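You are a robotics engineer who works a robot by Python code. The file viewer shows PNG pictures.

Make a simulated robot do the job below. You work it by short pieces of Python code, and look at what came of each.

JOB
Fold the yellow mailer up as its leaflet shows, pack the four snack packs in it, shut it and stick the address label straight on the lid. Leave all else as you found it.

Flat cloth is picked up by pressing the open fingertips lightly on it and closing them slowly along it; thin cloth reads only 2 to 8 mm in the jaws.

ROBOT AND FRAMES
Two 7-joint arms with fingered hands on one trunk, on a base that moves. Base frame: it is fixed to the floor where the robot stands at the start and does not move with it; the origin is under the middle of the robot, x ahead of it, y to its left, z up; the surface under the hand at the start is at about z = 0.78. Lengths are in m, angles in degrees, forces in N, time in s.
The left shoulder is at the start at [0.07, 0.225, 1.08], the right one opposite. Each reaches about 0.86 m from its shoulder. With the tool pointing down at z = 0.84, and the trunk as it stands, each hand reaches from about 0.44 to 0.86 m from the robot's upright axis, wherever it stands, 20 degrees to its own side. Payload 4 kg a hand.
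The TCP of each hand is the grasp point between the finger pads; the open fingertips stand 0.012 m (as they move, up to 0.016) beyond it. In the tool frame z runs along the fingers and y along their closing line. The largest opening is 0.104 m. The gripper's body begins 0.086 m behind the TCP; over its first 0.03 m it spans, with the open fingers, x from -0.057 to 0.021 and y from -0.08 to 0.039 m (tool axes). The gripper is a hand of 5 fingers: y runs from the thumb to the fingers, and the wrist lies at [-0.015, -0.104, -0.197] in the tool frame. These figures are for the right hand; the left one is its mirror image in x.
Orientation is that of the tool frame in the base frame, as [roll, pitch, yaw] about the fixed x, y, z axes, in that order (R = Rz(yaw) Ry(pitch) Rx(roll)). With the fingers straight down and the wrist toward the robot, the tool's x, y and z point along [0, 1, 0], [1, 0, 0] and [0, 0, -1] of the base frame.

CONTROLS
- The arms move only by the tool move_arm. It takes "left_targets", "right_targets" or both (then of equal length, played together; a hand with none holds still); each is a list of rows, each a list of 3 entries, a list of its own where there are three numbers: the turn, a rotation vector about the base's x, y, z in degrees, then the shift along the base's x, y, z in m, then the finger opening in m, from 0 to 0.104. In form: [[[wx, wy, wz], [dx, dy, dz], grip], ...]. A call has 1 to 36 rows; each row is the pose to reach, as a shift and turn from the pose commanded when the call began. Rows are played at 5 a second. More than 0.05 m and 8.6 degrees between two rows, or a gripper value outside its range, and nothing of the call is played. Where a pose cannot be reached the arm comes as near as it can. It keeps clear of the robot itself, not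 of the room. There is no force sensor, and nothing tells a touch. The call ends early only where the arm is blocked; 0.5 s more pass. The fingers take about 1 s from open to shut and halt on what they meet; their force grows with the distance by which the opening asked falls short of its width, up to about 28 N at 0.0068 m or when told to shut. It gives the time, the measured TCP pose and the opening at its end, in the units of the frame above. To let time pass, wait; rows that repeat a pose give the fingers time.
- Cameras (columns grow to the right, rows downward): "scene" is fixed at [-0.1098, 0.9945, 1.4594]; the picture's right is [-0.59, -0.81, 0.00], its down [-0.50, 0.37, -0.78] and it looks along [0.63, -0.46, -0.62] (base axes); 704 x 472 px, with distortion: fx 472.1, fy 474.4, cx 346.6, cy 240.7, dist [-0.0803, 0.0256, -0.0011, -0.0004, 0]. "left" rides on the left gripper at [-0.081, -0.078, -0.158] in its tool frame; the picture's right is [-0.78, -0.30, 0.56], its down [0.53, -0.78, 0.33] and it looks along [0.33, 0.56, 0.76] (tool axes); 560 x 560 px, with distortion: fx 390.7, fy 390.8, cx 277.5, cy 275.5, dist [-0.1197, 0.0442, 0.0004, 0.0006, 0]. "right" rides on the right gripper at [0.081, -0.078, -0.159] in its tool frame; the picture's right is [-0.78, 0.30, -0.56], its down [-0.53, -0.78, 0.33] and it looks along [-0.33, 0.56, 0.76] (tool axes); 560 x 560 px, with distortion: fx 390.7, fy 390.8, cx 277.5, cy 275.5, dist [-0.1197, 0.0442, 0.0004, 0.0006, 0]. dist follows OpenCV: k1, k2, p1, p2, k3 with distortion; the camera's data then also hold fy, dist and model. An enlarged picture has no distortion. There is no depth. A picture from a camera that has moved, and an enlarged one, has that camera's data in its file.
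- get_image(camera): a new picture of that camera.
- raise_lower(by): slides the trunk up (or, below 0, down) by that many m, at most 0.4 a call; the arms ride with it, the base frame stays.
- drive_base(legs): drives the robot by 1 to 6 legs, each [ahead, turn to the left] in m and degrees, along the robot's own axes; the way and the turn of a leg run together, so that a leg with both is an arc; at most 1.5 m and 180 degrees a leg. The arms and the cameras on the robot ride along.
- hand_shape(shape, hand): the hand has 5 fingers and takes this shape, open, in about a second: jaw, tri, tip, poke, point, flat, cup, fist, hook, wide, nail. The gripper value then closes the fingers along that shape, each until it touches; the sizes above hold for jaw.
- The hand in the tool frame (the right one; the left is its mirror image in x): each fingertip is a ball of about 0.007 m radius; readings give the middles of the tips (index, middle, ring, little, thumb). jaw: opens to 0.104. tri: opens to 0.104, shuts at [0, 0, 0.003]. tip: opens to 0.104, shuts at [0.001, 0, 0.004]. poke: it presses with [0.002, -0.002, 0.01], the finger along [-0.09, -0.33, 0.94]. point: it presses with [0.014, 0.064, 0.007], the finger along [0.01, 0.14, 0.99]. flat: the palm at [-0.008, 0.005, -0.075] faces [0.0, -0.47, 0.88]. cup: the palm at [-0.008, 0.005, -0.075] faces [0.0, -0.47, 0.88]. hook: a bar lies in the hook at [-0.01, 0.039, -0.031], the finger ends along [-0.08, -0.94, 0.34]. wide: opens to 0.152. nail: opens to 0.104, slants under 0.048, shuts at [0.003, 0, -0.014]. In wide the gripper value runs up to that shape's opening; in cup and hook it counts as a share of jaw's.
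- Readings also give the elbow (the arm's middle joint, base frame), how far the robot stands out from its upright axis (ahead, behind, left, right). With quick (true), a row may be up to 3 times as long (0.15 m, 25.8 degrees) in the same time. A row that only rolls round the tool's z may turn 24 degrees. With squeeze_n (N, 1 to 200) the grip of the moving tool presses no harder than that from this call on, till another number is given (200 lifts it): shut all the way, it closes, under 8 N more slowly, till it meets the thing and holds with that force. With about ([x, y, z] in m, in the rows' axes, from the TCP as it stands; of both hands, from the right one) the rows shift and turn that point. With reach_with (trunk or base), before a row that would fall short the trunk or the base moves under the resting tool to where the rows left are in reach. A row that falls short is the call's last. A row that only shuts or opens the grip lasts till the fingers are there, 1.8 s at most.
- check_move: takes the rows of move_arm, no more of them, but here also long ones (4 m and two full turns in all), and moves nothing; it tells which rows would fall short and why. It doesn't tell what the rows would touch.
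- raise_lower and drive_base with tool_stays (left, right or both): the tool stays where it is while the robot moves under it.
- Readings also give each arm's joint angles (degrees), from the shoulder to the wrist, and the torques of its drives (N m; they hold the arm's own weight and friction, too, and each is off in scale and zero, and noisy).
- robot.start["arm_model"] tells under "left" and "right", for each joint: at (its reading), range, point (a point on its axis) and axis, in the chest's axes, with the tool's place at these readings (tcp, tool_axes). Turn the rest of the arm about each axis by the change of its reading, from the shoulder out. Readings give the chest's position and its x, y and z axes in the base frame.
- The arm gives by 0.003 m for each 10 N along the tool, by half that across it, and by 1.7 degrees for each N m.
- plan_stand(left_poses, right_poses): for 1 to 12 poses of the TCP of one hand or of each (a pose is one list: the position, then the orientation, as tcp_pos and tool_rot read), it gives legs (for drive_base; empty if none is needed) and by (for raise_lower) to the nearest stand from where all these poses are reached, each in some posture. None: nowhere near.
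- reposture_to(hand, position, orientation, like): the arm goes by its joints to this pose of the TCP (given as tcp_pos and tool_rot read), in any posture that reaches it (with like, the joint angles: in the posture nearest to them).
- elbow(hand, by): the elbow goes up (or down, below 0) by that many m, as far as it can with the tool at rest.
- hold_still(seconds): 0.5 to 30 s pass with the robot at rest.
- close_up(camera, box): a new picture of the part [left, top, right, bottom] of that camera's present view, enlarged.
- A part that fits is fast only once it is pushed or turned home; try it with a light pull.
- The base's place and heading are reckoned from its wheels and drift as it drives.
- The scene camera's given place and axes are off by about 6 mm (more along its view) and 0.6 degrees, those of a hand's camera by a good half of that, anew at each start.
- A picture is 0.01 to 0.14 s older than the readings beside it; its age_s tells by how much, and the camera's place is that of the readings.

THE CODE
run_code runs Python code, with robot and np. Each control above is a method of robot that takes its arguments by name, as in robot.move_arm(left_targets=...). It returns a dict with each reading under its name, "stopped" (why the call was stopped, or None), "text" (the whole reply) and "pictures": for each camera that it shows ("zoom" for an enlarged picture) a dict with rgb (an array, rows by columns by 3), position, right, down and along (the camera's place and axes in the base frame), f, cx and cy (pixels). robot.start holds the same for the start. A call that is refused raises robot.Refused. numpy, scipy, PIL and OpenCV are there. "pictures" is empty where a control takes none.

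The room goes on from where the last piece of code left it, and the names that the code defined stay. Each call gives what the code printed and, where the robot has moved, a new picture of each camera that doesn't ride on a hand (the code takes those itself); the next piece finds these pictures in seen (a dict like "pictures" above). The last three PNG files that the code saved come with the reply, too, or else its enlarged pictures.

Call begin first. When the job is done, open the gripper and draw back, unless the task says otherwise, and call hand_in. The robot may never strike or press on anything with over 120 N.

Request:
begin()

```text
The code runs in /workdir/runs/start0.
time_s: 0.0
left_tcp_pos: [0.3401, 0.3709, 1.0602]
left_tool_rot: [-179.9, 0.0, 90.0]
left_finger_gap: 0.1037
left_shape: jaw
left_fingertips: [[-0.0059, 0.0579, 0.0036], [0.0112, 0.0581, 0.0042], [0.0278, 0.0605, -0.0001], [0.0435, 0.0571, -0.0194], [-0.0003, -0.0587, 0.0019]]
left_joint angles: [54.3, 115.6, -22.2, 133.4, 106.2, -71.4, 32.0]
left_joint torques: [1.55, 6.44, 5.7, -3.62, -0.43, 0.7, 0.06]
left_elbow: [-0.0293, 0.5261, 1.1743]
right_tcp_pos: [0.4388, 0.0463, 1.0468]
right_tool_rot: [180.0, 0.0, 90.0]
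right_finger_gap: 0.1039
right_shape: jaw
right_fingertips: [[0.0065, 0.0576, 0.0021], [-0.0104, 0.0598, 0.004], [-0.0281, 0.0592, 0.0001], [-0.043, 0.0566, -0.0195], [-0.0001, -0.0586, 0.0015]]
right_joint angles: [113.8, 12.5, -82.5, 109.6, -100.7, 98.5, -84.5]
right_joint torques: [13.45, 1.58, 7.03, -1.85, -0.76, 0.09, 0.02]
right_elbow: [0.3682, -0.2768, 1.2137]
trunk travel left (down, up): [-0.575, 0.365]
robot x, y, heading: [0.0, 0.002, 0.1]
stands out: [0.515, 0.27, 0.605, 0.335]
chest position: [-0.0001, 0.0007, 1.0816]
chest axes: [[1.0, 0.0, -0.0001], [0.0, 1.0, -0.0002], [0.0001, 0.0002, 1.0]]
at 0 s; pictures: scene
```

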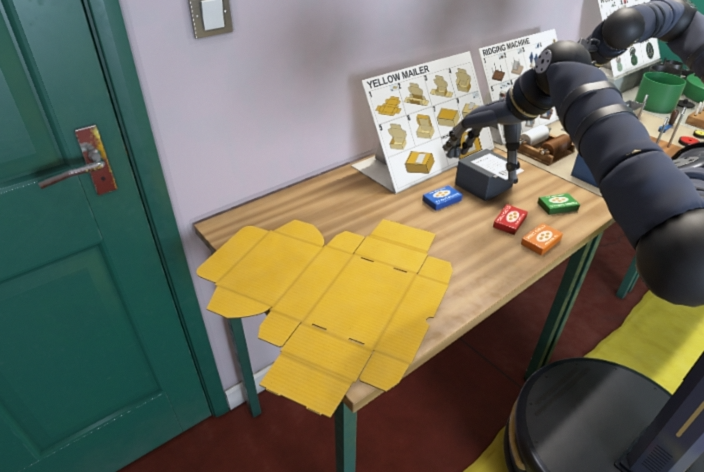

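```python
from PIL import Image
import json
def save(p,name):
    Image.fromarray(np.asarray(p['rgb'] if isinstance(p,dict) else p).astype(np.uint8)).save(name)
r=robot.close_up(camera='scene',box=[355,45,495,195]); save(r['pictures']['zoom'],'leaf.png'); print(r['text'])
r=robot.get_image(camera='left'); save(r['pictures']['left'],'l.png'); print(r['text'])
r=robot.get_image(camera='right'); save(r['pictures']['right'],'r.png')
print(robot.start.keys())
print(robot.start['arm_model'])
```

```text
3.09 times; it has an f, cx and cy of its own
taken
dict_keys(['stopped', 'text', 'time_s', 'left_tcp_pos', 'left_tool_rot', 'left_finger_gap', 'left_shape', 'left_fingertips', 'left_joint angles', 'left_joint torques', 'left_elbow', 'right_tcp_pos', 'right_tool_rot', 'right_finger_gap', 'right_shape', 'right_fingertips', 'right_joint angles', 'right_joint torques', 'right_elbow', 'trunk travel left (down, up)', 'robot x, y, heading', 'stands out', 'chest position', 'chest axes', 'pictures', 'arm_model'])
{'left': {'at': [54.33, 115.56, -22.21, 133.45, 106.19, -71.38, 31.99], 'range': [[-66.0, 170.0], [-23.0, 147.0], [-147.0, 147.0], [2.0, 144.0], [-164.0, 164.0], [-115.0, 115.0], [-172.0, 172.0]], 'point': [[0.0699, 0.1548, -0.0019], [0.0699, 0.2248, -0.0019], [0.0352, 0.3141, 0.023], [-0.0295, 0.5258, 0.0922], [0.0594, 0.4913, 0.1262], [0.2352, 0.3855, 0.1744], [0.2684, 0.3855, 0.1305]], 'axis': [[0.0, -1.0, -0.0002], [0.583, -0.0001, 0.8125], [0.3505, -0.9021, -0.2517], [0.4583, 0.3995, -0.794], [-0.834, 0.5021, -0.2287], [-0.4229, -0.848, -0.3195], [-0.6022, -0.0006, 0.7984]], 'slides': [False, False, False, False, False, False, False], 'tcp': [0.3398, 0.3706, -0.0228], 'tool_axes': [[-0.0001, 1.0, 0.0006], [1.0, 0.0001, 0.0004], [0.0004, 0.0006, -1.0]]}, 'right': {'at': [113.84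, 12.47, -82.52, 109.63, -100.67, 98.52, -84.47], 'range': [[-66.0, 170.0], [-23.0, 147.0], [-147.0, 147.0], [2.0, 144.0], [-164.0, 164.0], [-115.0, 115.0], [-172.0, 172.0]], 'point': [[0.0699, -0.1552, -0.002], [0.0699, -0.2252, -0.002], [0.1583, -0.2466, 0.0371], [0.3674, -0.2771, 0.1324], [0.3688, -0.177, 0.1473], [0.334, 0.0305, 0.1602], [0.3671, 0.0305, 0.1163]], 'axis': [[0.0, -1.0, -0.0002], [0.4044, 0.0002, -0.9146], [0.893, -0.216, 0.3948], [-0.4266, -0.1273, 0.8954], [-0.1652, 0.9844, 0.0612], [-0.7948, -0.0962, -0.5992], [0.6019, 0.0002, -0.7985]], 'slides': [False, False, False, False, False, False, False], 'tcp': [0.4385, 0.0455, -0.037], 'tool_axes': [[0.0, 1.0, 0.0003], [1.0, 0.0, 0.0002], [0.0002, 0.0003, -1.0]]}}
at 0 s; pictures: leaf.png, l.png, r.png
```

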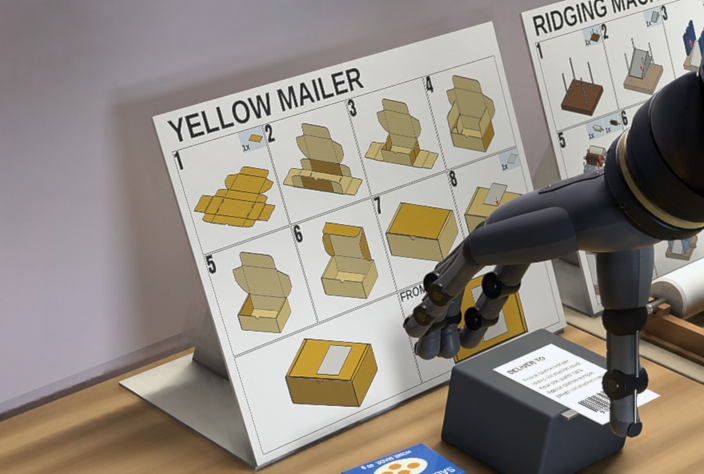

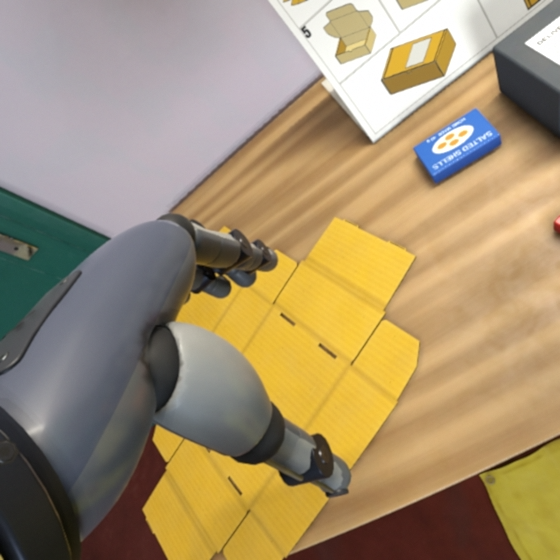

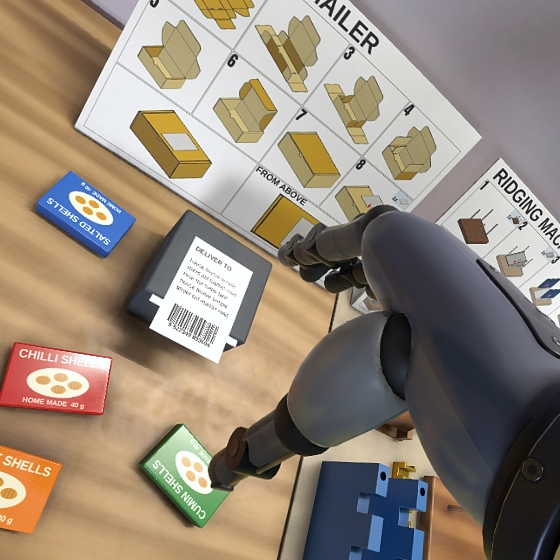

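```python
import cv2
def zoom(cam,box,name=None):
    r=robot.close_up(camera=cam,box=[int(b) for b in box]); p=r['pictures']['zoom']
    if name: save(p,name)
    return p
p=zoom('right',[180,0,360,180],'a.png')
print({k:v for k,v in p.items() if k!='rgb'}, p['rgb'].shape)
zoom('right',[90,0,290,200],'b.png')
zoom('right',[250,60,470,280],'c.png')
s=robot.start['pictures']['scene']
print({k:v for k,v in s.items() if k!='rgb'})
```

```text
{'position': array([0.3618, 0.1266, 1.2056]), 'right': array([ 0.2961, -0.7766,  0.5561]), 'down': array([-0.7768, -0.5346, -0.3329]), 'along': array([ 0.5558, -0.3334, -0.7615]), 'f': 1113.1, 'cx': 303.4, 'cy': 833.9, 'age_s': 0.014} (560, 560, 3)
{'position': array([-0.1098,  0.9945,  1.4594]), 'right': array([-0.5903, -0.8072,  0.    ]), 'down': array([-0.5016,  0.3668, -0.7835]), 'along': array([ 0.6325, -0.4625, -0.6213]), 'f': 472.1, 'cx': 346.6, 'cy': 240.7, 'fy': 474.4, 'dist': array([-0.0803,  0.0256, -0.0011, -0.0004,  0.    ]), 'model': 'radial', 'age_s': 0.044}
at 0 s; pictures: a.png, b.png, c.png
```

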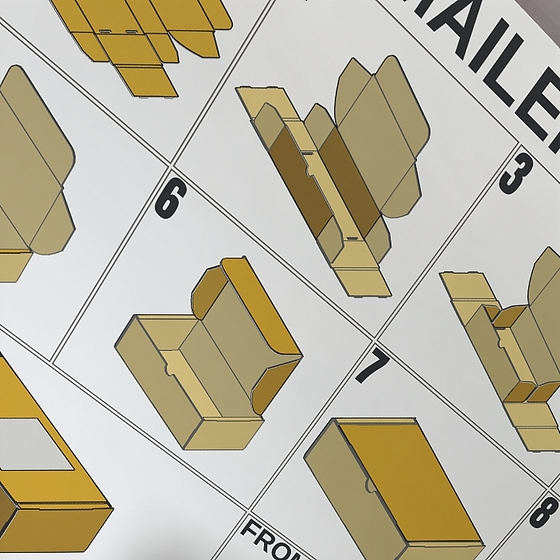

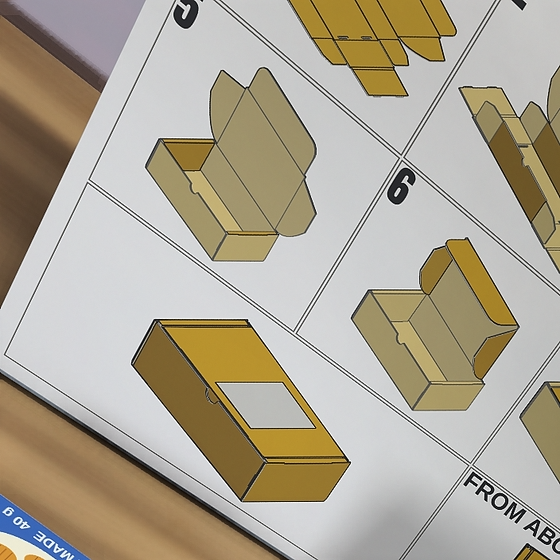

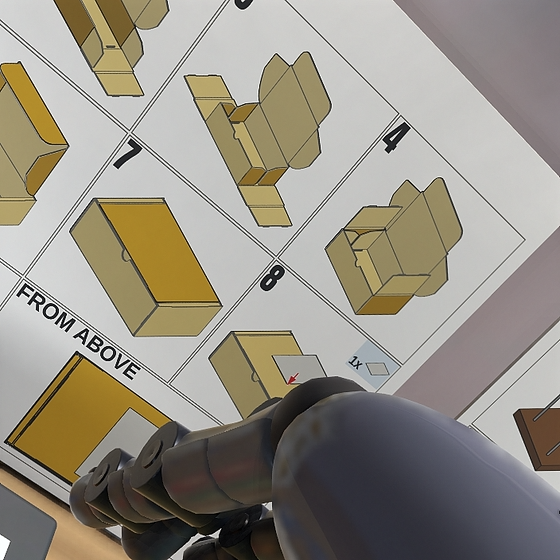

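```python
from scipy.spatial.transform import Rotation as Rot
from scipy.spatial.transform import Slerp
np.set_printoptions(precision=4,suppress=True,linewidth=150)
def camR(p):
    R=np.array([p['right'],p['down'],p['along']],float)
    U,_,Vt=np.linalg.svd(R); return U@Vt
def camK(p):
    return np.array([[p['f'],0,p['cx']],[0,p.get('fy',p['f']),p['cy']],[0,0,1.]]), np.array(p.get('dist',np.zeros(5)),float)
def proj(p,P):
    P=np.asarray(P,float); sh=P.shape[:-1]; P=P.reshape(-1,3)
    K,d=camK(p); X=(P-p['position'])@camR(p).T
    z=np.where(X[:,2]>1e-3,X[:,2],np.nan)
    x=X[:,0]/z;y=X[:,1]/z;r2=x*x+y*y
    k=1+d[0]*r2+d[1]*r2**2+d[4]*r2**3
    xd=x*k+2*d[2]*x*y+d[3]*(r2+2*x*x); yd=y*k+d[2]*(r2+2*y*y)+2*d[3]*x*y
    return np.stack([K[0,0]*xd+K[0,2],K[1,1]*yd+K[1,2]],-1).reshape(sh+(2,))
def ray(p,uv):
    K,d=camK(p); uv=np.asarray(uv,float).reshape(-1,1,2)
    n=cv2.undistortPointsIter(uv,K,d,None,None,(3,50,1e-9)).reshape(-1,2)
    v=np.c_[n,np.ones(len(n))]@camR(p); return v/np.linalg.norm(v,axis=1)[:,None]
def onz(p,uv,z):
    v=ray(p,uv); o=np.array(p['position']); t=(z-o[2])/v[:,2]; return o+v*t[:,None]
def tri(obs):
    A=np.zeros((3,3));b=np.zeros(3);L=[]
    for p,uv in obs:
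        v=ray(p,uv)[0];M=np.eye(3)-np.outer(v,v);A+=M;b+=M@p['position'];L.append((M,p['position']))
    X=np.linalg.solve(A,b); return X,[round(float(np.linalg.norm(M@(X-o))),4) for M,o in L]
def ortho(p,x0,x1,y0,y1,z,res=0.001,grid=0.05,name=None):
    xs=np.arange(x1,x0,-res); ys=np.arange(y1,y0,-res)
    Y,X=np.meshgrid(ys,xs); uv=proj(p,np.stack([X,Y,np.full_like(X,z)],-1))
    uv=np.nan_to_num(uv,nan=-10).astype(np.float32)
    im=cv2.remap(np.ascontiguousarray(p['rgb']),uv[...,0],uv[...,1],cv2.INTER_CUBIC)
    if grid:
        ov=im.copy()
        for x in np.arange(np.ceil(x0/grid)*grid,x1,grid):
            r=int(round((x1-x)/res)); cv2.line(ov,(0,r),(im.shape[1],r),(0,255,255),1); cv2.putText(im,'%.2f'%x,(2,r-2),0,0.4,(255,255,255),1);cv2.putText(ov,'%.2f'%x,(2,r-2),0,0.4,(255,255,255),1)
        for y in np.arange(np.ceil(y0/grid)*grid,y1,grid):
            c=int(round((y1-y)/res)); cv2.line(ov,(c,0),(c,im.shape[0]),(0,255,255),1); cv2.putText(im,'%.2f'%y,(c+2,12),0,0.4,(255,255,255),1);cv2.putText(ov,'%.2f'%y,(c+2,12),0,0.4,(255,255,255),1)
        im=cv2.addWeighted(im,0.7,ov,0.3,0)
    if name: save(im,name)
    return im
def pic(cam,name=None):
    p=robot.get_image(camera=cam)['pictures'][cam]
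    if name: save(p,name)
    return p
S0=pic('scene');L0=pic('left');R0=pic('right')
ortho(S0,0.2,0.9,-0.3,0.75,0.78,name='a.png')
ortho(L0,0.2,0.9,-0.3,0.75,0.78,name='b.png')
ortho(R0,0.2,0.9,-0.3,0.75,0.78,name='c.png');
```

```text
at 0 s; pictures: a.png, b.png, c.png
```

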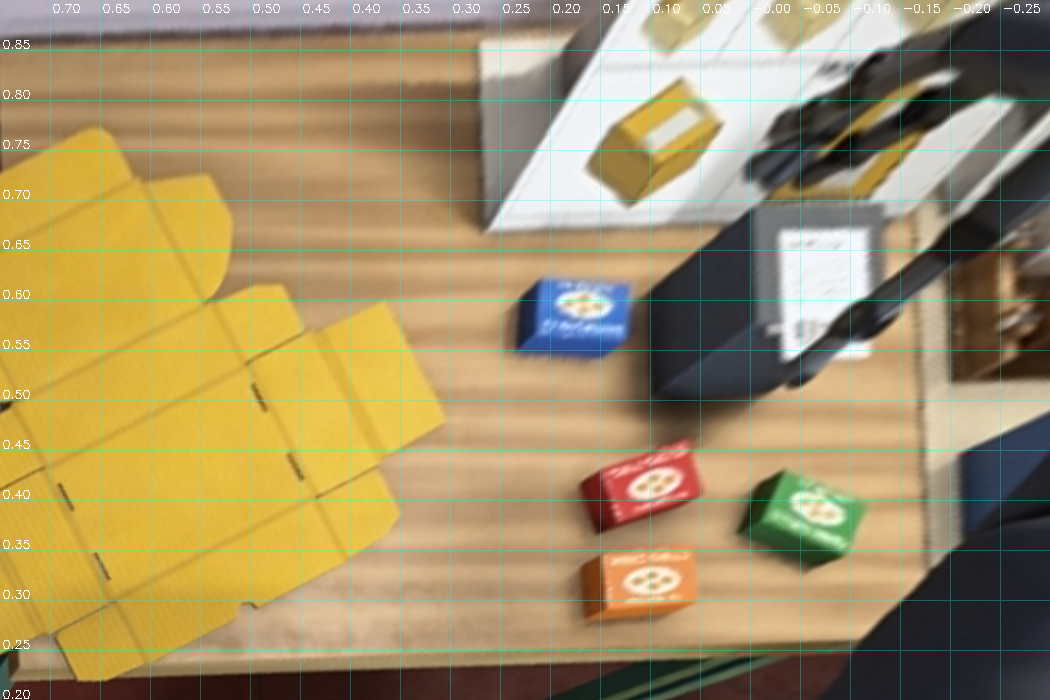

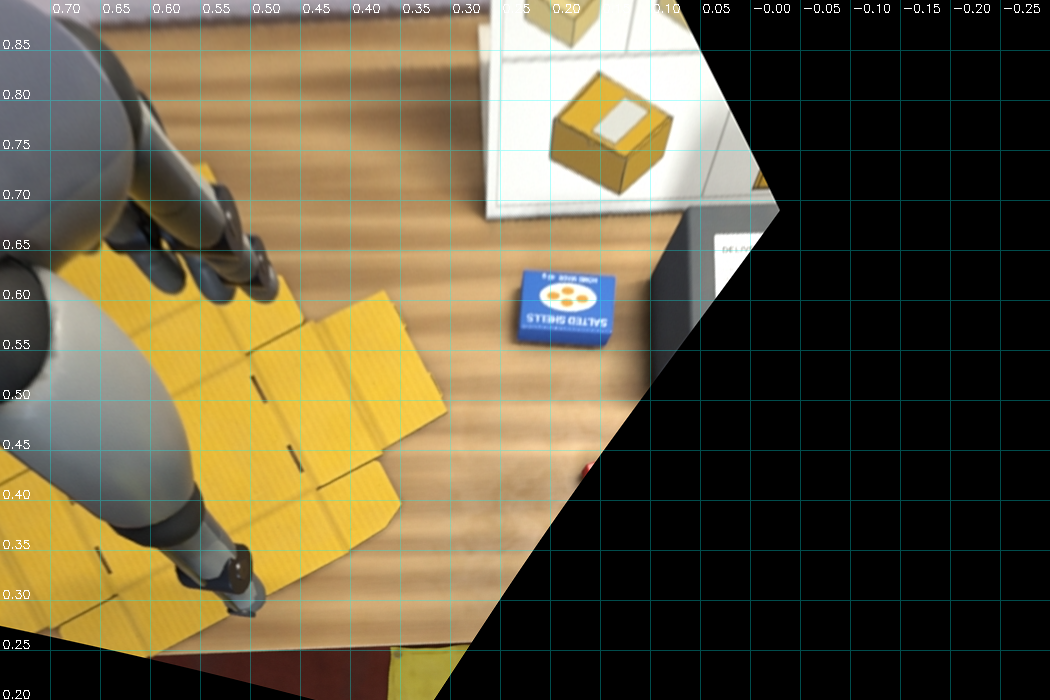

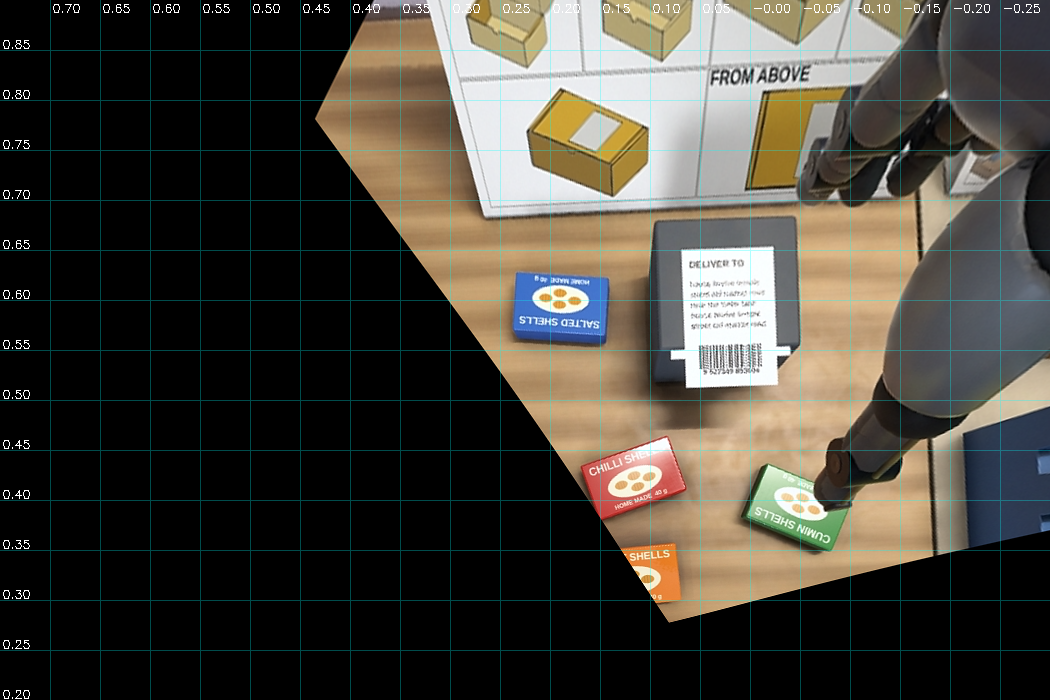

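```python
Z0=zoom('scene',[180,190,470,430],'a.png')
ortho(Z0,0.15,0.9,0.25,1.0,0.783,res=0.0008,name='b.png')
zoom('left',[230,200,430,400],'c.png');
```

```text
at 0 s; pictures: a.png, b.png, c.png
```

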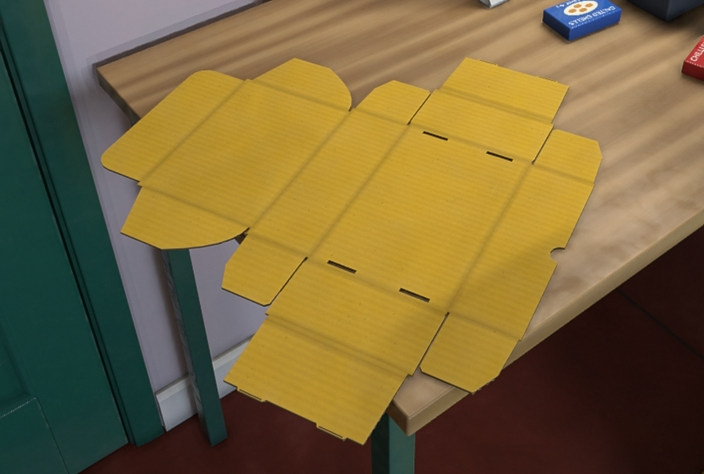

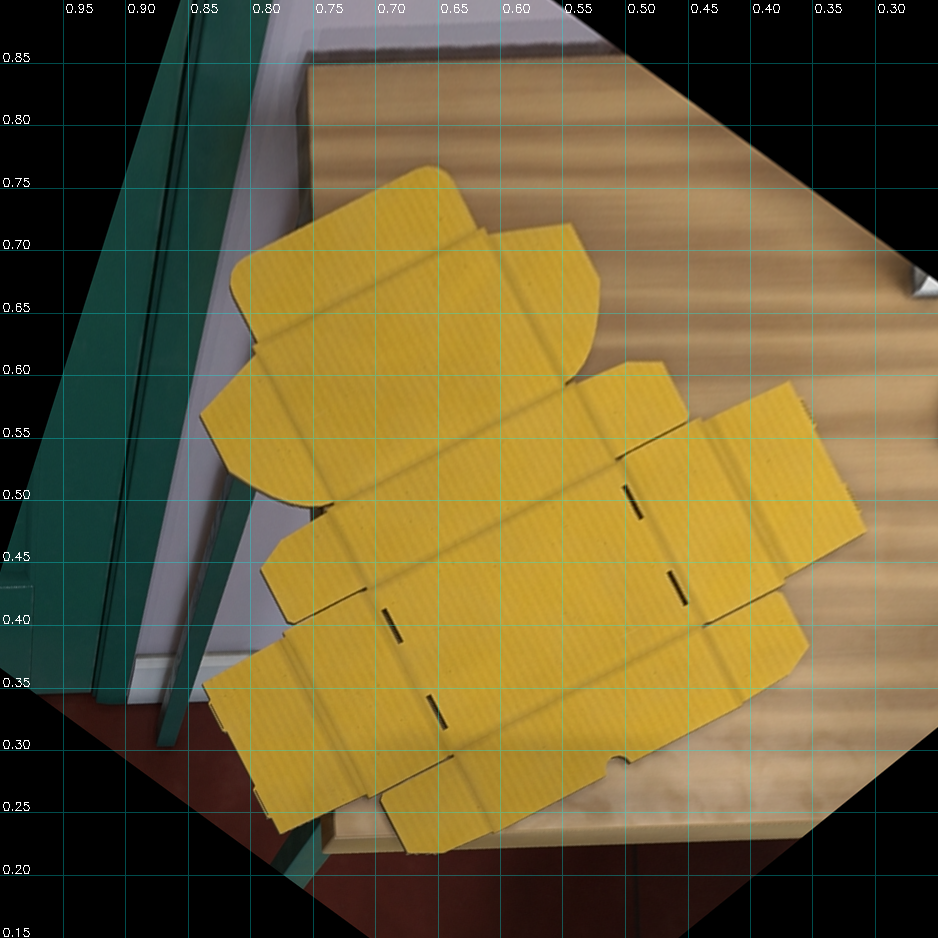

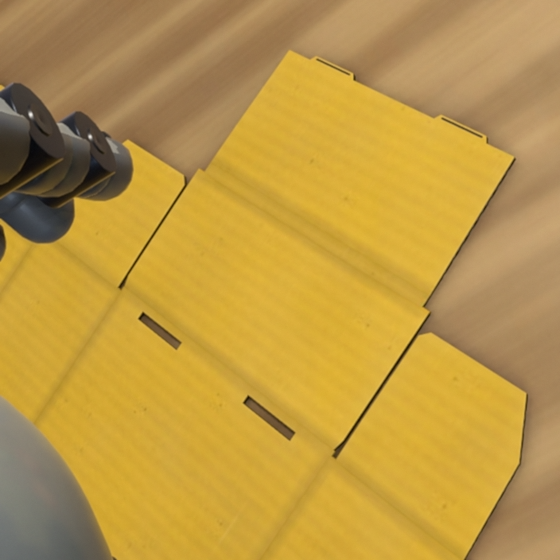

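```python
import time
ST={'r':robot.start}
def RM(rpy): return Rot.from_euler('xyz',rpy,degrees=True)
CMD={h:[np.array(robot.start[h+'_tcp_pos'],float),RM(robot.start[h+'_tool_rot']),0.104] for h in('left','right')}
def sync(r,hands=('left','right')):
    ST['r']=r
    for h in hands:
        CMD[h][0]=np.array(r[h+'_tcp_pos'],float);CMD[h][1]=RM(r[h+'_tool_rot'])
def show(r,hands=('left','right')):
    if r.get('stopped'): print('STOPPED:',r['stopped'])
    for h in hands:
        print(h,np.array(r[h+'_tcp_pos']),np.array(r[h+'_tool_rot']),'gap',r[h+'_finger_gap'],'err',np.round((np.array(r[h+'_tcp_pos'])-CMD[h][0])*1000,1),'q',np.round(r[h+'_joint angles']).astype(int))
def interp(h,wps,n_list):
    p0,R0_,g0=CMD[h]; out=[]
    for (p,R,g),n in zip(wps,n_list):
        p=p0 if p is None else np.array(p,float); R=R0_ if R is None else R; g=g0 if g is None else g
        d=(R*R0_.inv()).as_rotvec()
        for i in range(1,n+1):
            t=i/n; out.append((p0+(p-p0)*t,Rot.from_rotvec(d*t)*R0_,g0+(g-g0)*t))
        p0,R0_,g0=p,R,g
    return out
def nsteps(h,wps,step,astep):
    p0,R0_,g0=CMD[h]; ns=[]
    for (p,R,g) in wps:
        p=p0 if p is None else np.array(p,float); R=R0_ if R is None else R; g=g0 if g is None else g
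        ns.append(max(1,int(np.ceil(np.linalg.norm(p-p0)/step-1e-6)),int(np.ceil(np.degrees((R*R0_.inv()).magnitude())/astep-1e-6))))
        p0,R0_,g0=p,R,g
    return ns
def torows(h,poses):
    p0,R0_,_=CMD[h]
    return [[list(np.degrees((R*R0_.inv()).as_rotvec())),list(p-p0),float(g)] for p,R,g in poses]
def mv(left=None,right=None,step=0.03,astep=7,quiet=False,**kw):
    W={h:w for h,w in(('left',left),('right',right)) if w is not None}
    W={h:([w] if isinstance(w,tuple) else w) for h,w in W.items()}
    W={h:[tuple(x)+(None,)*(3-len(x)) for x in w] for h,w in W.items()}
    ns=np.max([nsteps(h,w,step,astep) for h,w in W.items()],axis=0)
    P={h:interp(h,w,ns) for h,w in W.items()}
    N=int(sum(ns))
    for i in range(0,N,36):
        a={h+'_targets':torows(h,P[h][i:i+36]) for h in P}
        r=robot.move_arm(**a,**kw); ST['r']=r
        for h in P: CMD[h]=list(P[h][min(i+36,N)-1])
        if r.get('stopped'):
            show(r,P.keys()); print(r['text'][:600]); sync(r,P.keys()); return r
    if not quiet: show(r,P.keys())
    return r
def chk(h,wps):
    wps=[wps] if isinstance(wps,tuple) else wps
    wps=[tuple(x)+(None,)*(3-len(x)) for x in wps]
    r=robot.check_move(**{h+'_targets':torows(h,interp(h,wps,[1]*len(wps)))}); print(r['text']); return r
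DOWN=RM([180,0,90])
def Rz(a): return Rot.from_euler('z',a,degrees=True)
def Ry(a): return Rot.from_euler('y',a,degrees=True)
def Rx(a): return Rot.from_euler('x',a,degrees=True)
chk('right',([0.44,-0.05,1.07],Ry(-20)*Rz(25)*DOWN))
chk('right',([0.46,-0.1,1.05],Ry(-20)*DOWN))
```

```text
every row is in reach
right fingertips at the last pose, as now bent (base frame): [[0.488, -0.021, 1.083], [0.496, -0.036, 1.085], [0.501, -0.051, 1.091], [0.499, -0.065, 1.111], [0.39, -0.076, 1.049]]
every row is in reach
right fingertips at the last pose, as now bent (base frame): [[0.515, -0.095, 1.066], [0.517, -0.112, 1.065], [0.515, -0.129, 1.069], [0.507, -0.144, 1.086], [0.405, -0.101, 1.027]]
at 0 s; pictures: scene
```

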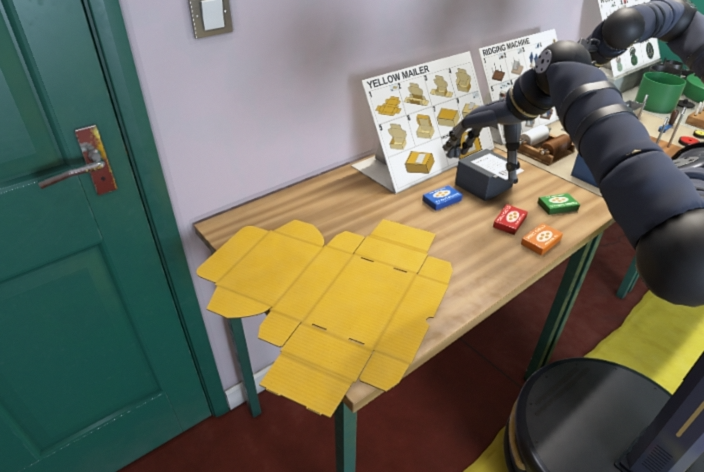

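```python
mv(right=([0.46,-0.1,1.06],Ry(-20)*DOWN))
R1=pic('right','a.png')
zoom('scene',[355,45,495,195],'b.png');
```

```text
right [ 0.4602 -0.1019  1.0576] [160.1   0.   90.1] gap 0.1039 err [ 0.2 -1.9 -2.4] q [ 115   41  -85  136 -119   95  -88]
at 2 s; pictures: scene, a.png, b.png
```

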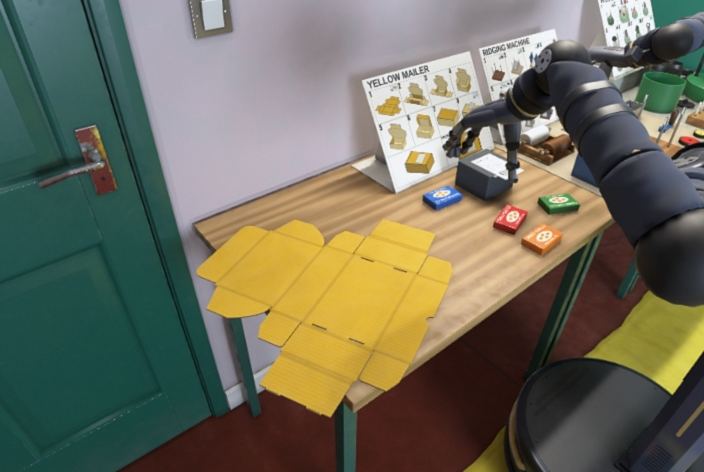

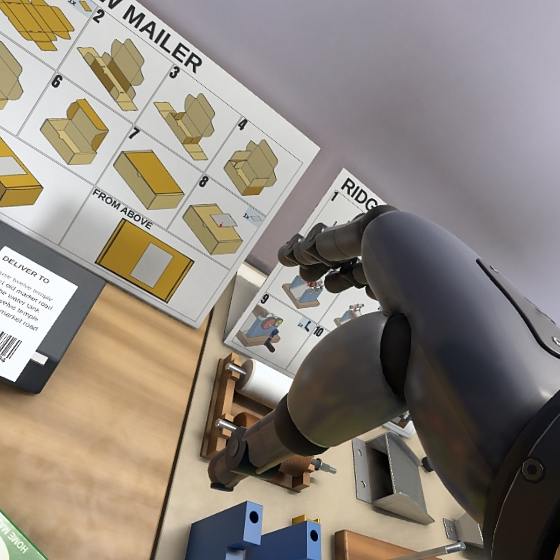

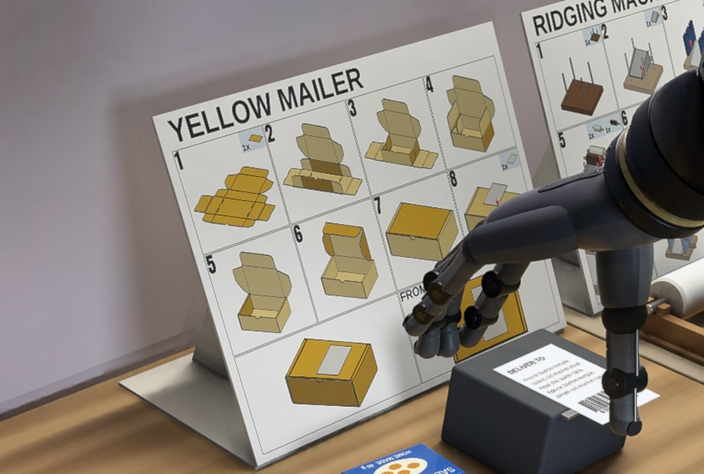

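```python
def rect(p,O,u,v,w,h,res,name=None):
    a=np.arange(0,w,res);b=np.arange(0,h,res)
    A,B=np.meshgrid(a,b); P=np.array(O)+A[...,None]*np.array(u)+B[...,None]*np.array(v)
    uv=np.nan_to_num(proj(p,P),nan=-10).astype(np.float32)
    im=cv2.remap(np.ascontiguousarray(p['rgb']),uv[...,0],uv[...,1],cv2.INTER_CUBIC)
    if name: save(im,name)
    return im
t=np.radians(20); up=np.array([np.sin(t),0,np.cos(t)]); u=np.array([0.04,-1,0])
O=np.array([0.685,0.27,0.78])+up*0.32
za=zoom('right',[60,0,200,140]); zb=zoom('right',[140,60,300,220]); zc=zoom('right',[80,160,280,320]); zd=zoom('right',[0,60,200,220])
ims=[rect(z,O,u,-up,0.45,0.33,0.00035) for z in (zc,zd,zb,za)]
im=ims[0].copy()
for i in ims[1:]:
    m=cv2.erode((i.sum(-1)>0).astype(np.uint8),np.ones((7,7)))>0; im[m]=i[m]
save(im,'a.png')
```

```text
at 2 s; pictures: a.png
```

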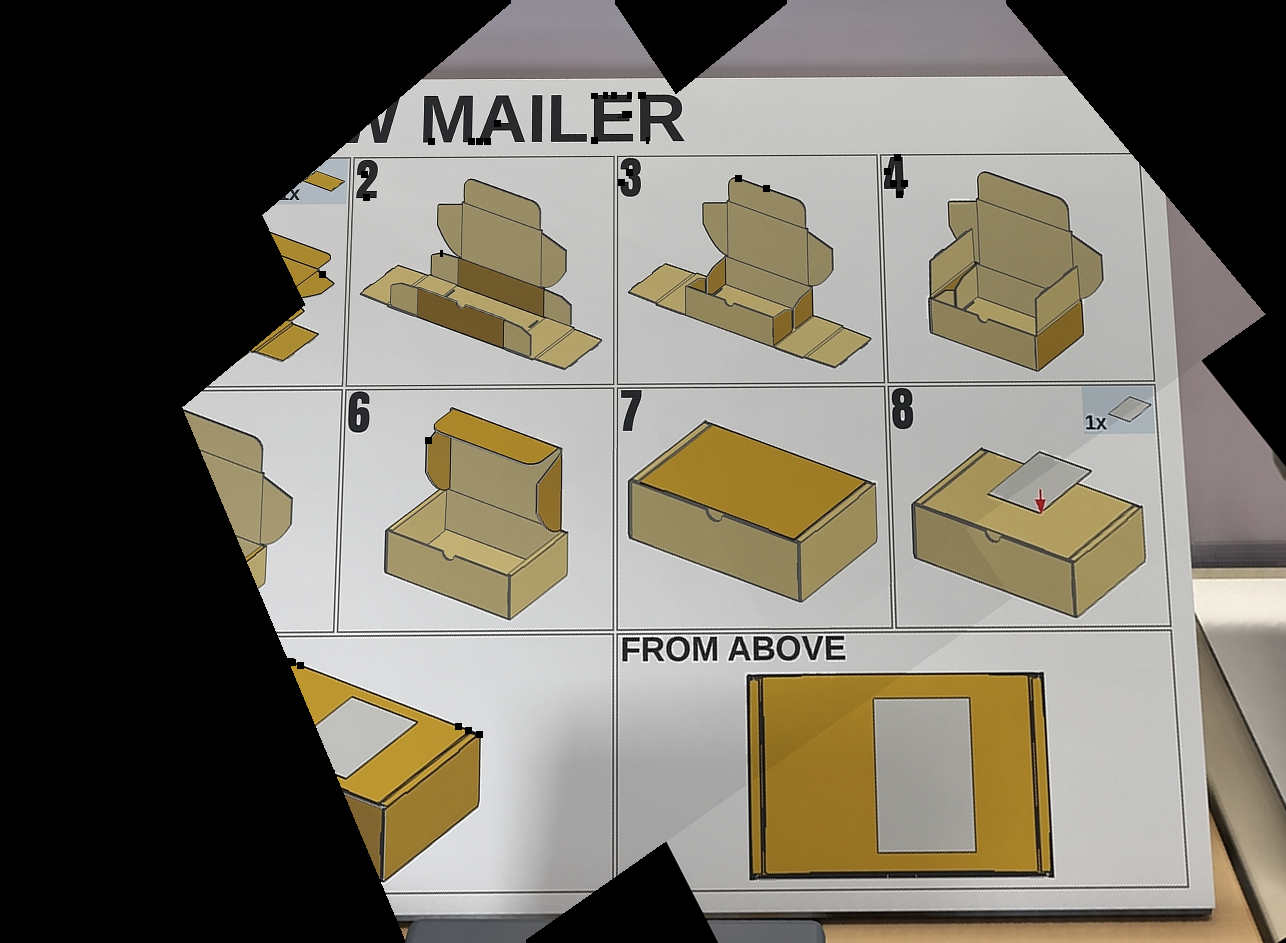

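```python
chk('left',[([0.25,0.55,1.10],Rz(60)*Ry(-15)*DOWN),([0.05,0.70,1.12],Rz(110)*Ry(-25)*DOWN)])
```

```text
every row is in reach
left fingertips at the last pose, as now bent (base frame): [[0.037, 0.753, 1.142], [0.021, 0.748, 1.141], [0.005, 0.741, 1.145], [-0.006, 0.726, 1.161], [0.068, 0.651, 1.093]]
at 2 s; pictures: scene
```

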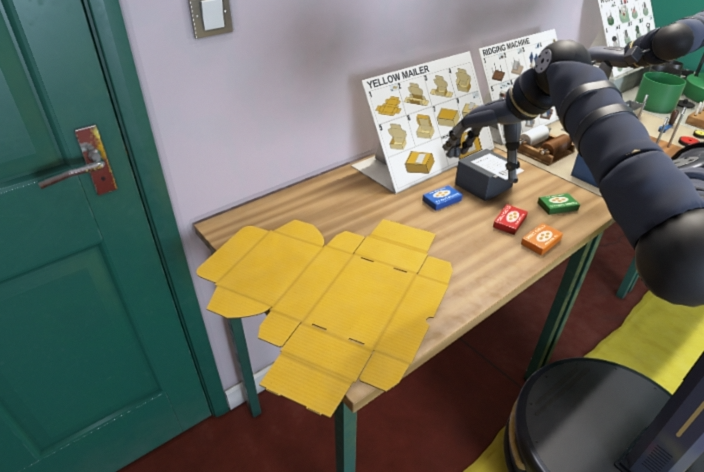

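```python
mv(left=([0.25,0.55,1.10],Rz(60)*Ry(-15)*DOWN))
pic('left','a.png')
mv(left=([0.05,0.70,1.12],Rz(110)*Ry(-15)*DOWN))
pic('left','b.png');print(ST['r']['left_elbow'])
```

```text
left [0.2499 0.5497 1.0988] [164.7   0.1 149.8] gap 0.1037 err [-0.1 -0.3 -1.2] q [ 70 135 -38 135  78 -85  67]
left [0.0511 0.6993 1.1197] [ 164.7   -0.2 -160.1] gap 0.1037 err [ 1.1 -0.7 -0.3] q [  74  144  -51  114   62 -101   73]
[-0.1731, 0.4319, 1.1678]
at 8 s; pictures: scene, a.png, b.png
```

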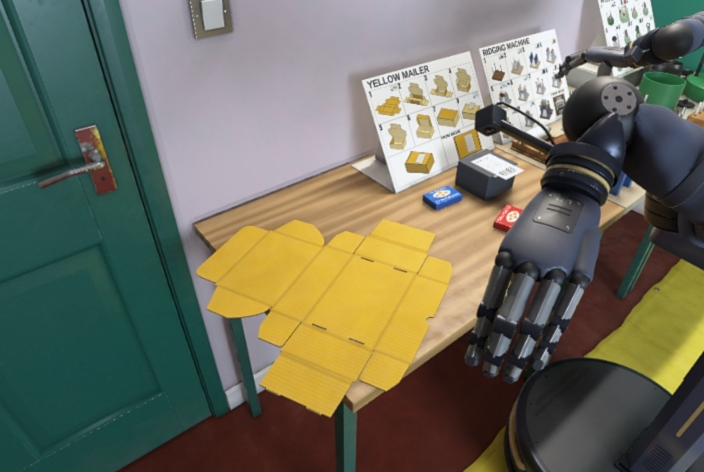

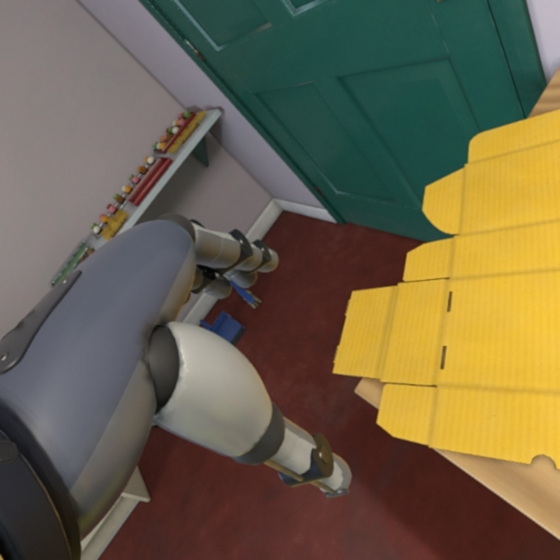

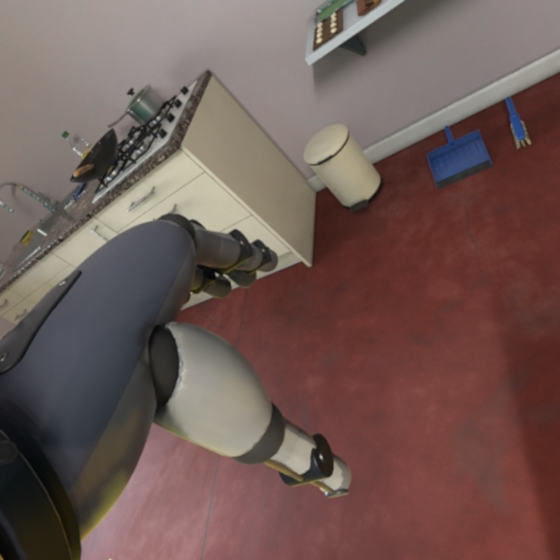

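```python
print(onz(pic('left'),[[312,265],[230,300],[360,210]],0))
def frame(z,y):
    z=np.array(z,float);z/=np.linalg.norm(z);y=np.array(y,float);y-=z*(y@z);y/=np.linalg.norm(y)
    return Rot.from_matrix(np.c_[np.cross(y,z),y,z])
Pp=np.array([0.33,0.72,1.0]); v=Pp-S0['position']; v/=np.linalg.norm(v)
z=np.array([0,0,-1.])+v*v[2]; 
Rp=frame(z,np.cross(z,v))
print(Rp.as_matrix())
Rp2=frame(z,-np.cross(z,v)); print(Rp2.as_matrix())
chk('left',[(Pp,Rp2)])
chk('left',[(Pp,Rp)])
```

```text
[[-0.8071  1.8313  0.    ]
 [-1.3859  1.7864  0.    ]
 [-0.533   2.0858 -0.    ]]
[[ 0.6349 -0.5295 -0.5626]
 [-0.3963 -0.8483  0.3512]
 [-0.6632  0.     -0.7484]]
[[-0.6349  0.5295 -0.5626]
 [ 0.3963  0.8483  0.3512]
 [ 0.6632 -0.     -0.7484]]
every row is in reach
left fingertips at the last pose, as now bent (base frame): [[0.363, 0.768, 0.994], [0.352, 0.776, 1.004], [0.344, 0.782, 1.018], [0.343, 0.779, 1.043], [0.297, 0.671, 0.998]]
left hand would fall short: row 1 (row 1: joint 1, 5, 6 at its end (1 is at the shoulder); short by 0.039 m and 16.0 degrees; no clear posture reaches the last pose from here; it does with the base 0.2 m ahead and 0.0 to the left; it does with the tool turned by [19.0, -12.0, -20.0] degrees about the base axes; with reach_with the robot looks for a place from which the rows are in reach)
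left fingertips at the last pose, as now bent (base frame): [[0.294, 0.674, 1.002], [0.303, 0.667, 0.989], [0.316, 0.658, 0.981], [0.338, 0.648, 0.985], [0.36, 0.771, 0.998]]
at 8 s; pictures: scene
```

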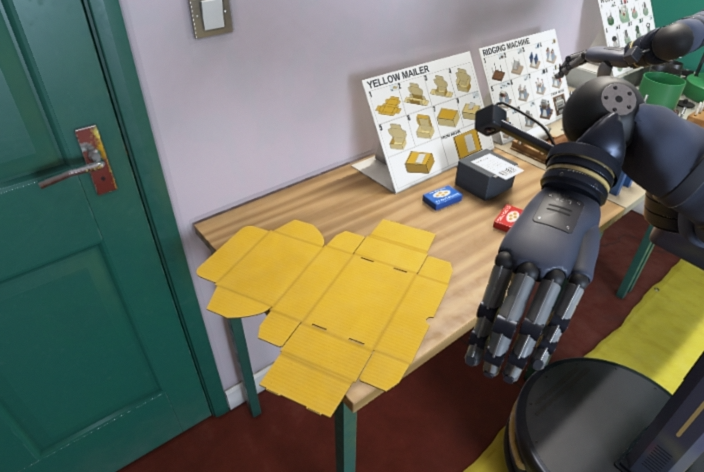

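```python
mv(left=(Pp,Rp2))
def shape(h,s):
    r=robot.hand_shape(shape=s,hand=h); ST['r']=r; CMD[h][2]=0.152 if s=='wide' else 0.104
    return r
def toolview(h,cam='scene',res=0.0006,y0=-0.13,y1=0.13,z0=-0.2,z1=0.03):
    r=ST['r'];p=np.array(r[h+'_tcp_pos']);R=RM(r[h+'_tool_rot']).as_matrix()
    full=pic(cam); C=[p+R@[0,a,b] for a in(y0,y1) for b in (z0,z1)]; uv=proj(full,C)
    box=[max(0,uv[:,0].min()),max(0,uv[:,1].min()),min(full['rgb'].shape[1],uv[:,0].max()),min(full['rgb'].shape[0],uv[:,1].max())]
    z=zoom(cam,box)
    im=rect(z,p+R@[0,y0,z0],R[:,1],R[:,2],y1-y0,z1-z0,res)
    ov=im.copy()
    for a in np.arange(-0.12,0.121,0.02): cv2.line(ov,(int((a-y0)/res),0),(int((a-y0)/res),999),(255,0,0) if abs(a)<1e-6 else (0,255,255),1)
    for b in np.arange(-0.2,0.03,0.02): cv2.line(ov,(0,int((b-z0)/res)),(999,int((b-z0)/res)),(255,0,0) if abs(b)<1e-6 else (0,255,255),1)
    im=cv2.addWeighted(im,0.75,ov,0.25,0)
    return im
def lab(im,t): cv2.putText(im,t,(5,20),0,0.7,(255,255,255),2); return im
ims=[]
def snap(t): ims.append(lab(toolview('left'),t)); print(t,ST['r']['left_finger_gap'],ST['r']['left_fingertips'])
snap('jaw open')
mv(left=(None,None,0.0),quiet=True); snap('jaw shut')
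shape('left','flat'); snap('flat')
shape('left','point'); snap('point')
shape('left','poke'); snap('poke')
shape('left','hook'); snap('hook')
save(np.vstack([np.hstack(ims[:3]),np.hstack(ims[3:])]),'a.png')
ims=[]
shape('left','nail'); snap('nail open')
mv(left=(None,None,0.04),quiet=True); snap('nail 40')
mv(left=(None,None,0.015),quiet=True); snap('nail 15')
shape('left','tip'); mv(left=(None,None,0.02),quiet=True); snap('tip 20')
shape('left','tri'); mv(left=(None,None,0.02),quiet=True); snap('tri 20')
shape('left','wide'); snap('wide')
save(np.vstack([np.hstack(ims[:3]),np.hstack(ims[3:])]),'b.png')
```

```text
left [0.3306 0.7193 1.0016] [179.9 -41.7 148. ] gap 0.1037 err [ 0.6 -0.7  1.6] q [  38   96  -30   94   41 -103   34]
jaw open 0.1037 [[-0.0059, 0.0579, 0.0036], [0.0112, 0.0581, 0.0042], [0.0278, 0.0605, -0.0001], [0.0435, 0.0571, -0.0194], [-0.0003, -0.0587, 0.0019]]
jaw shut 0.0001 [[-0.0058, 0.0042, 0.0048], [0.0112, 0.0027, 0.0041], [0.0267, 0.0039, 0.0001], [0.043, 0.0065, -0.0121], [0.0002, -0.0076, 0.0034]]
flat 0.0001 [[-0.0116, 0.0932, -0.0196], [0.0091, 0.0997, -0.0133], [0.0318, 0.0928, -0.0194], [0.0568, 0.0706, -0.0288], [-0.0434, 0.0536, -0.0444]]
point 0.0001 [[-0.0133, 0.0627, 0.0007], [0.0092, -0.0083, -0.0529], [0.0245, -0.0107, -0.0571], [0.0379, -0.0109, -0.0607], [-0.0175, 0.0331, -0.0272]]
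poke 0.0001 [[-0.0008, 0.0113, 0.0059], [0.0087, -0.003, -0.0437], [0.0248, -0.0063, -0.0471], [0.0389, -0.0075, -0.055], [-0.0371, 0.0406, -0.0316]]
hook 0.04 [[-0.008, 0.0359, -0.0151], [0.0101, 0.0394, -0.0106], [0.028, 0.0335, -0.0148], [0.0467, 0.0235, -0.0285], [-0.0478, 0.0503, -0.0412]]
nail open 0.099 [[0.0001, 0.0567, 0.0028], [0.0086, -0.002, -0.0422], [0.0251, -0.0056, -0.052], [0.0371, -0.0073, -0.0573], [-0.0061, -0.0556, 0.002]]
nail 40 0.0412 [[-0.0008, 0.0269, -0.0134], [0.0085, -0.0043, -0.0465], [0.0253, -0.0065, -0.0554], [0.0372, -0.0077, -0.0621], [-0.0011, -0.0293, -0.0145]]
nail 15 0.0146 [[-0.003, 0.0154, -0.0135], [0.0092, -0.0043, -0.0469], [0.0253, -0.0065, -0.0554], [0.0359, -0.0084, -0.0619], [-0.0038, -0.0164, -0.0151]]
tip 20 0.0186 [[0.0006, 0.0171, 0.0043], [0.0092, -0.0043, -0.0469], [0.0252, -0.0069, -0.0567], [0.0359, -0.0084, -0.0619], [0.0005, -0.0181, 0.0028]]
tri 20 0.0189 [[-0.0098, 0.0163, 0.0039], [0.0091, 0.0171, 0.0035], [0.0252, -0.006, -0.0549], [0.0355, -0.0074, -0.0618], [0.0004, -0.0169, 0.0027]]
wide 0.1484 [[-0.0063, 0.0812, -0.0125], [0.0112, 0.0808, -0.0113], [0.0289, 0.0743, -0.0118], [0.0469, 0.0692, -0.0294], [0.0005, -0.0815, -0.0126]]
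at 31 s; pictures: scene, a.png, b.png
```

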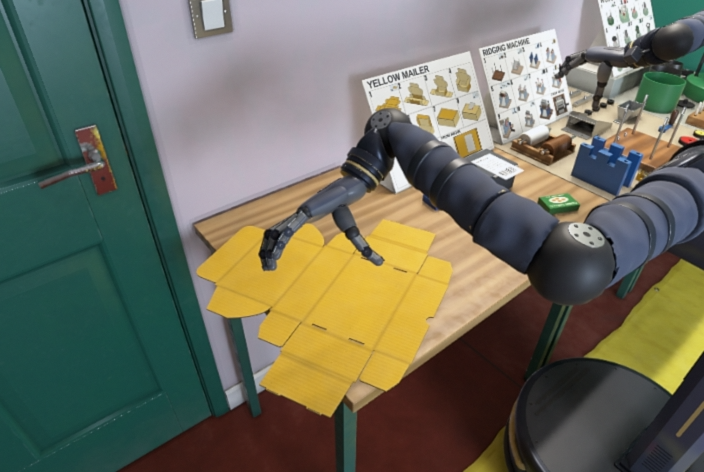

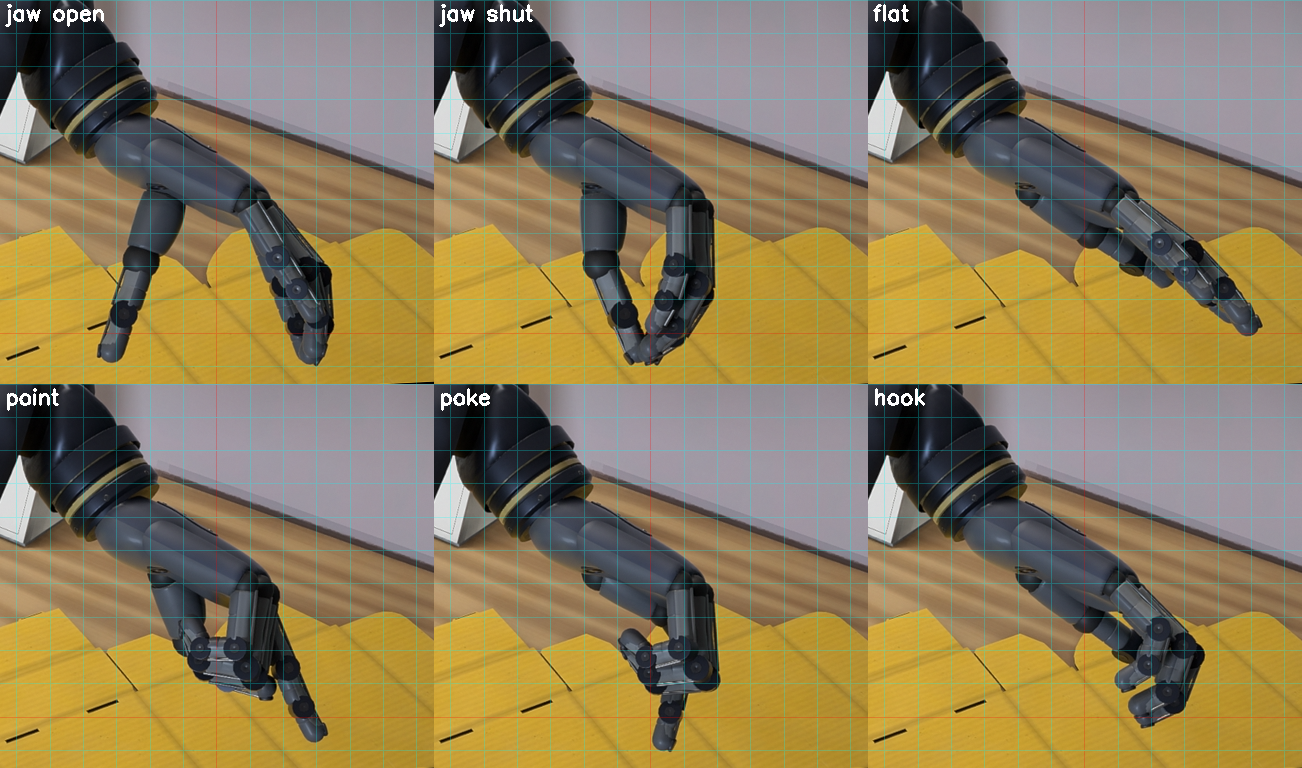

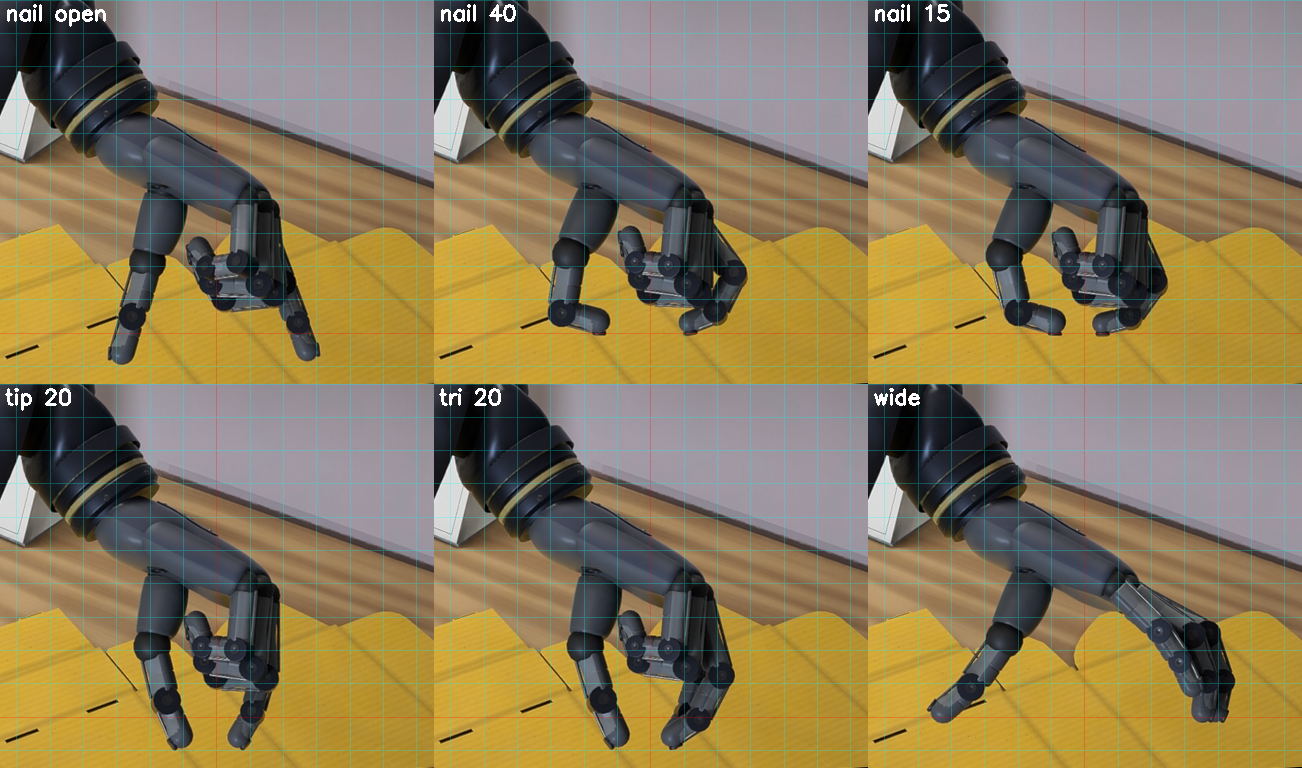

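```python
shape('left','jaw')
mv(left=([0.40,0.30,1.04],DOWN),right=([0.40,-0.25,1.04],DOWN))
AM=robot.start['arm_model']
def fk(h,q,full=False):
    m=AM[h];T=np.eye(4);pts=[];axs=[]
    for i in range(7):
        a=np.array(m['axis'][i]);a=a/np.linalg.norm(a);p=np.array(m['point'][i])
        pts.append(T[:3,:3]@p+T[:3,3]);axs.append(T[:3,:3]@a)
        R=Rot.from_rotvec(a*np.radians(q[i]-m['at'][i])).as_matrix()
        Ti=np.eye(4);Ti[:3,:3]=R;Ti[:3,3]=p-R@p;T=T@Ti
    P=T[:3,:3]@np.array(m['tcp'])+T[:3,3];R=T[:3,:3]@np.array(m['tool_axes']).T
    return (P,R,np.array(pts),np.array(axs)) if full else (P,R)
def chest(r=None):
    r=r or ST['r']; return np.array(r['chest position']),np.array(r['chest axes']).T
r=ST['r'];c,A=chest()
for h in('left','right'):
    P,R=fk(h,r[h+'_joint angles']);print(c+A@P,r[h+'_tcp_pos'],Rot.from_matrix(A@R).as_euler('xyz',degrees=True),r[h+'_elbow'])
print(r['stands out'],r['chest position'])
```

```text
left [0.3989 0.3013 1.0378] [179.8  -0.1  90.3] gap 0.0985 err [-1.1  1.3 -2.2] q [  66   73  -26  134   82 -103   51]
right [ 0.4001 -0.2499  1.0376] [180.   -0.1  89.9] gap 0.1038 err [ 0.1  0.1 -2.4] q [ 115   73  -80  137  -94   92 -116]
[0.3997 0.3008 1.0365] [0.3989, 0.3013, 1.0378] [179.7746  -0.0539  90.204 ] [0.1724, 0.539, 1.0603]
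[ 0.3996 -0.2507  1.0353] [0.4001, -0.2499, 1.0376] [179.9847   0.0401  89.8976] [0.1735, -0.5366, 1.1332]
[0.475, 0.27, 0.616, 0.601] [0.0012, 0.0004, 1.0829]
at 35 s; pictures: scene
```

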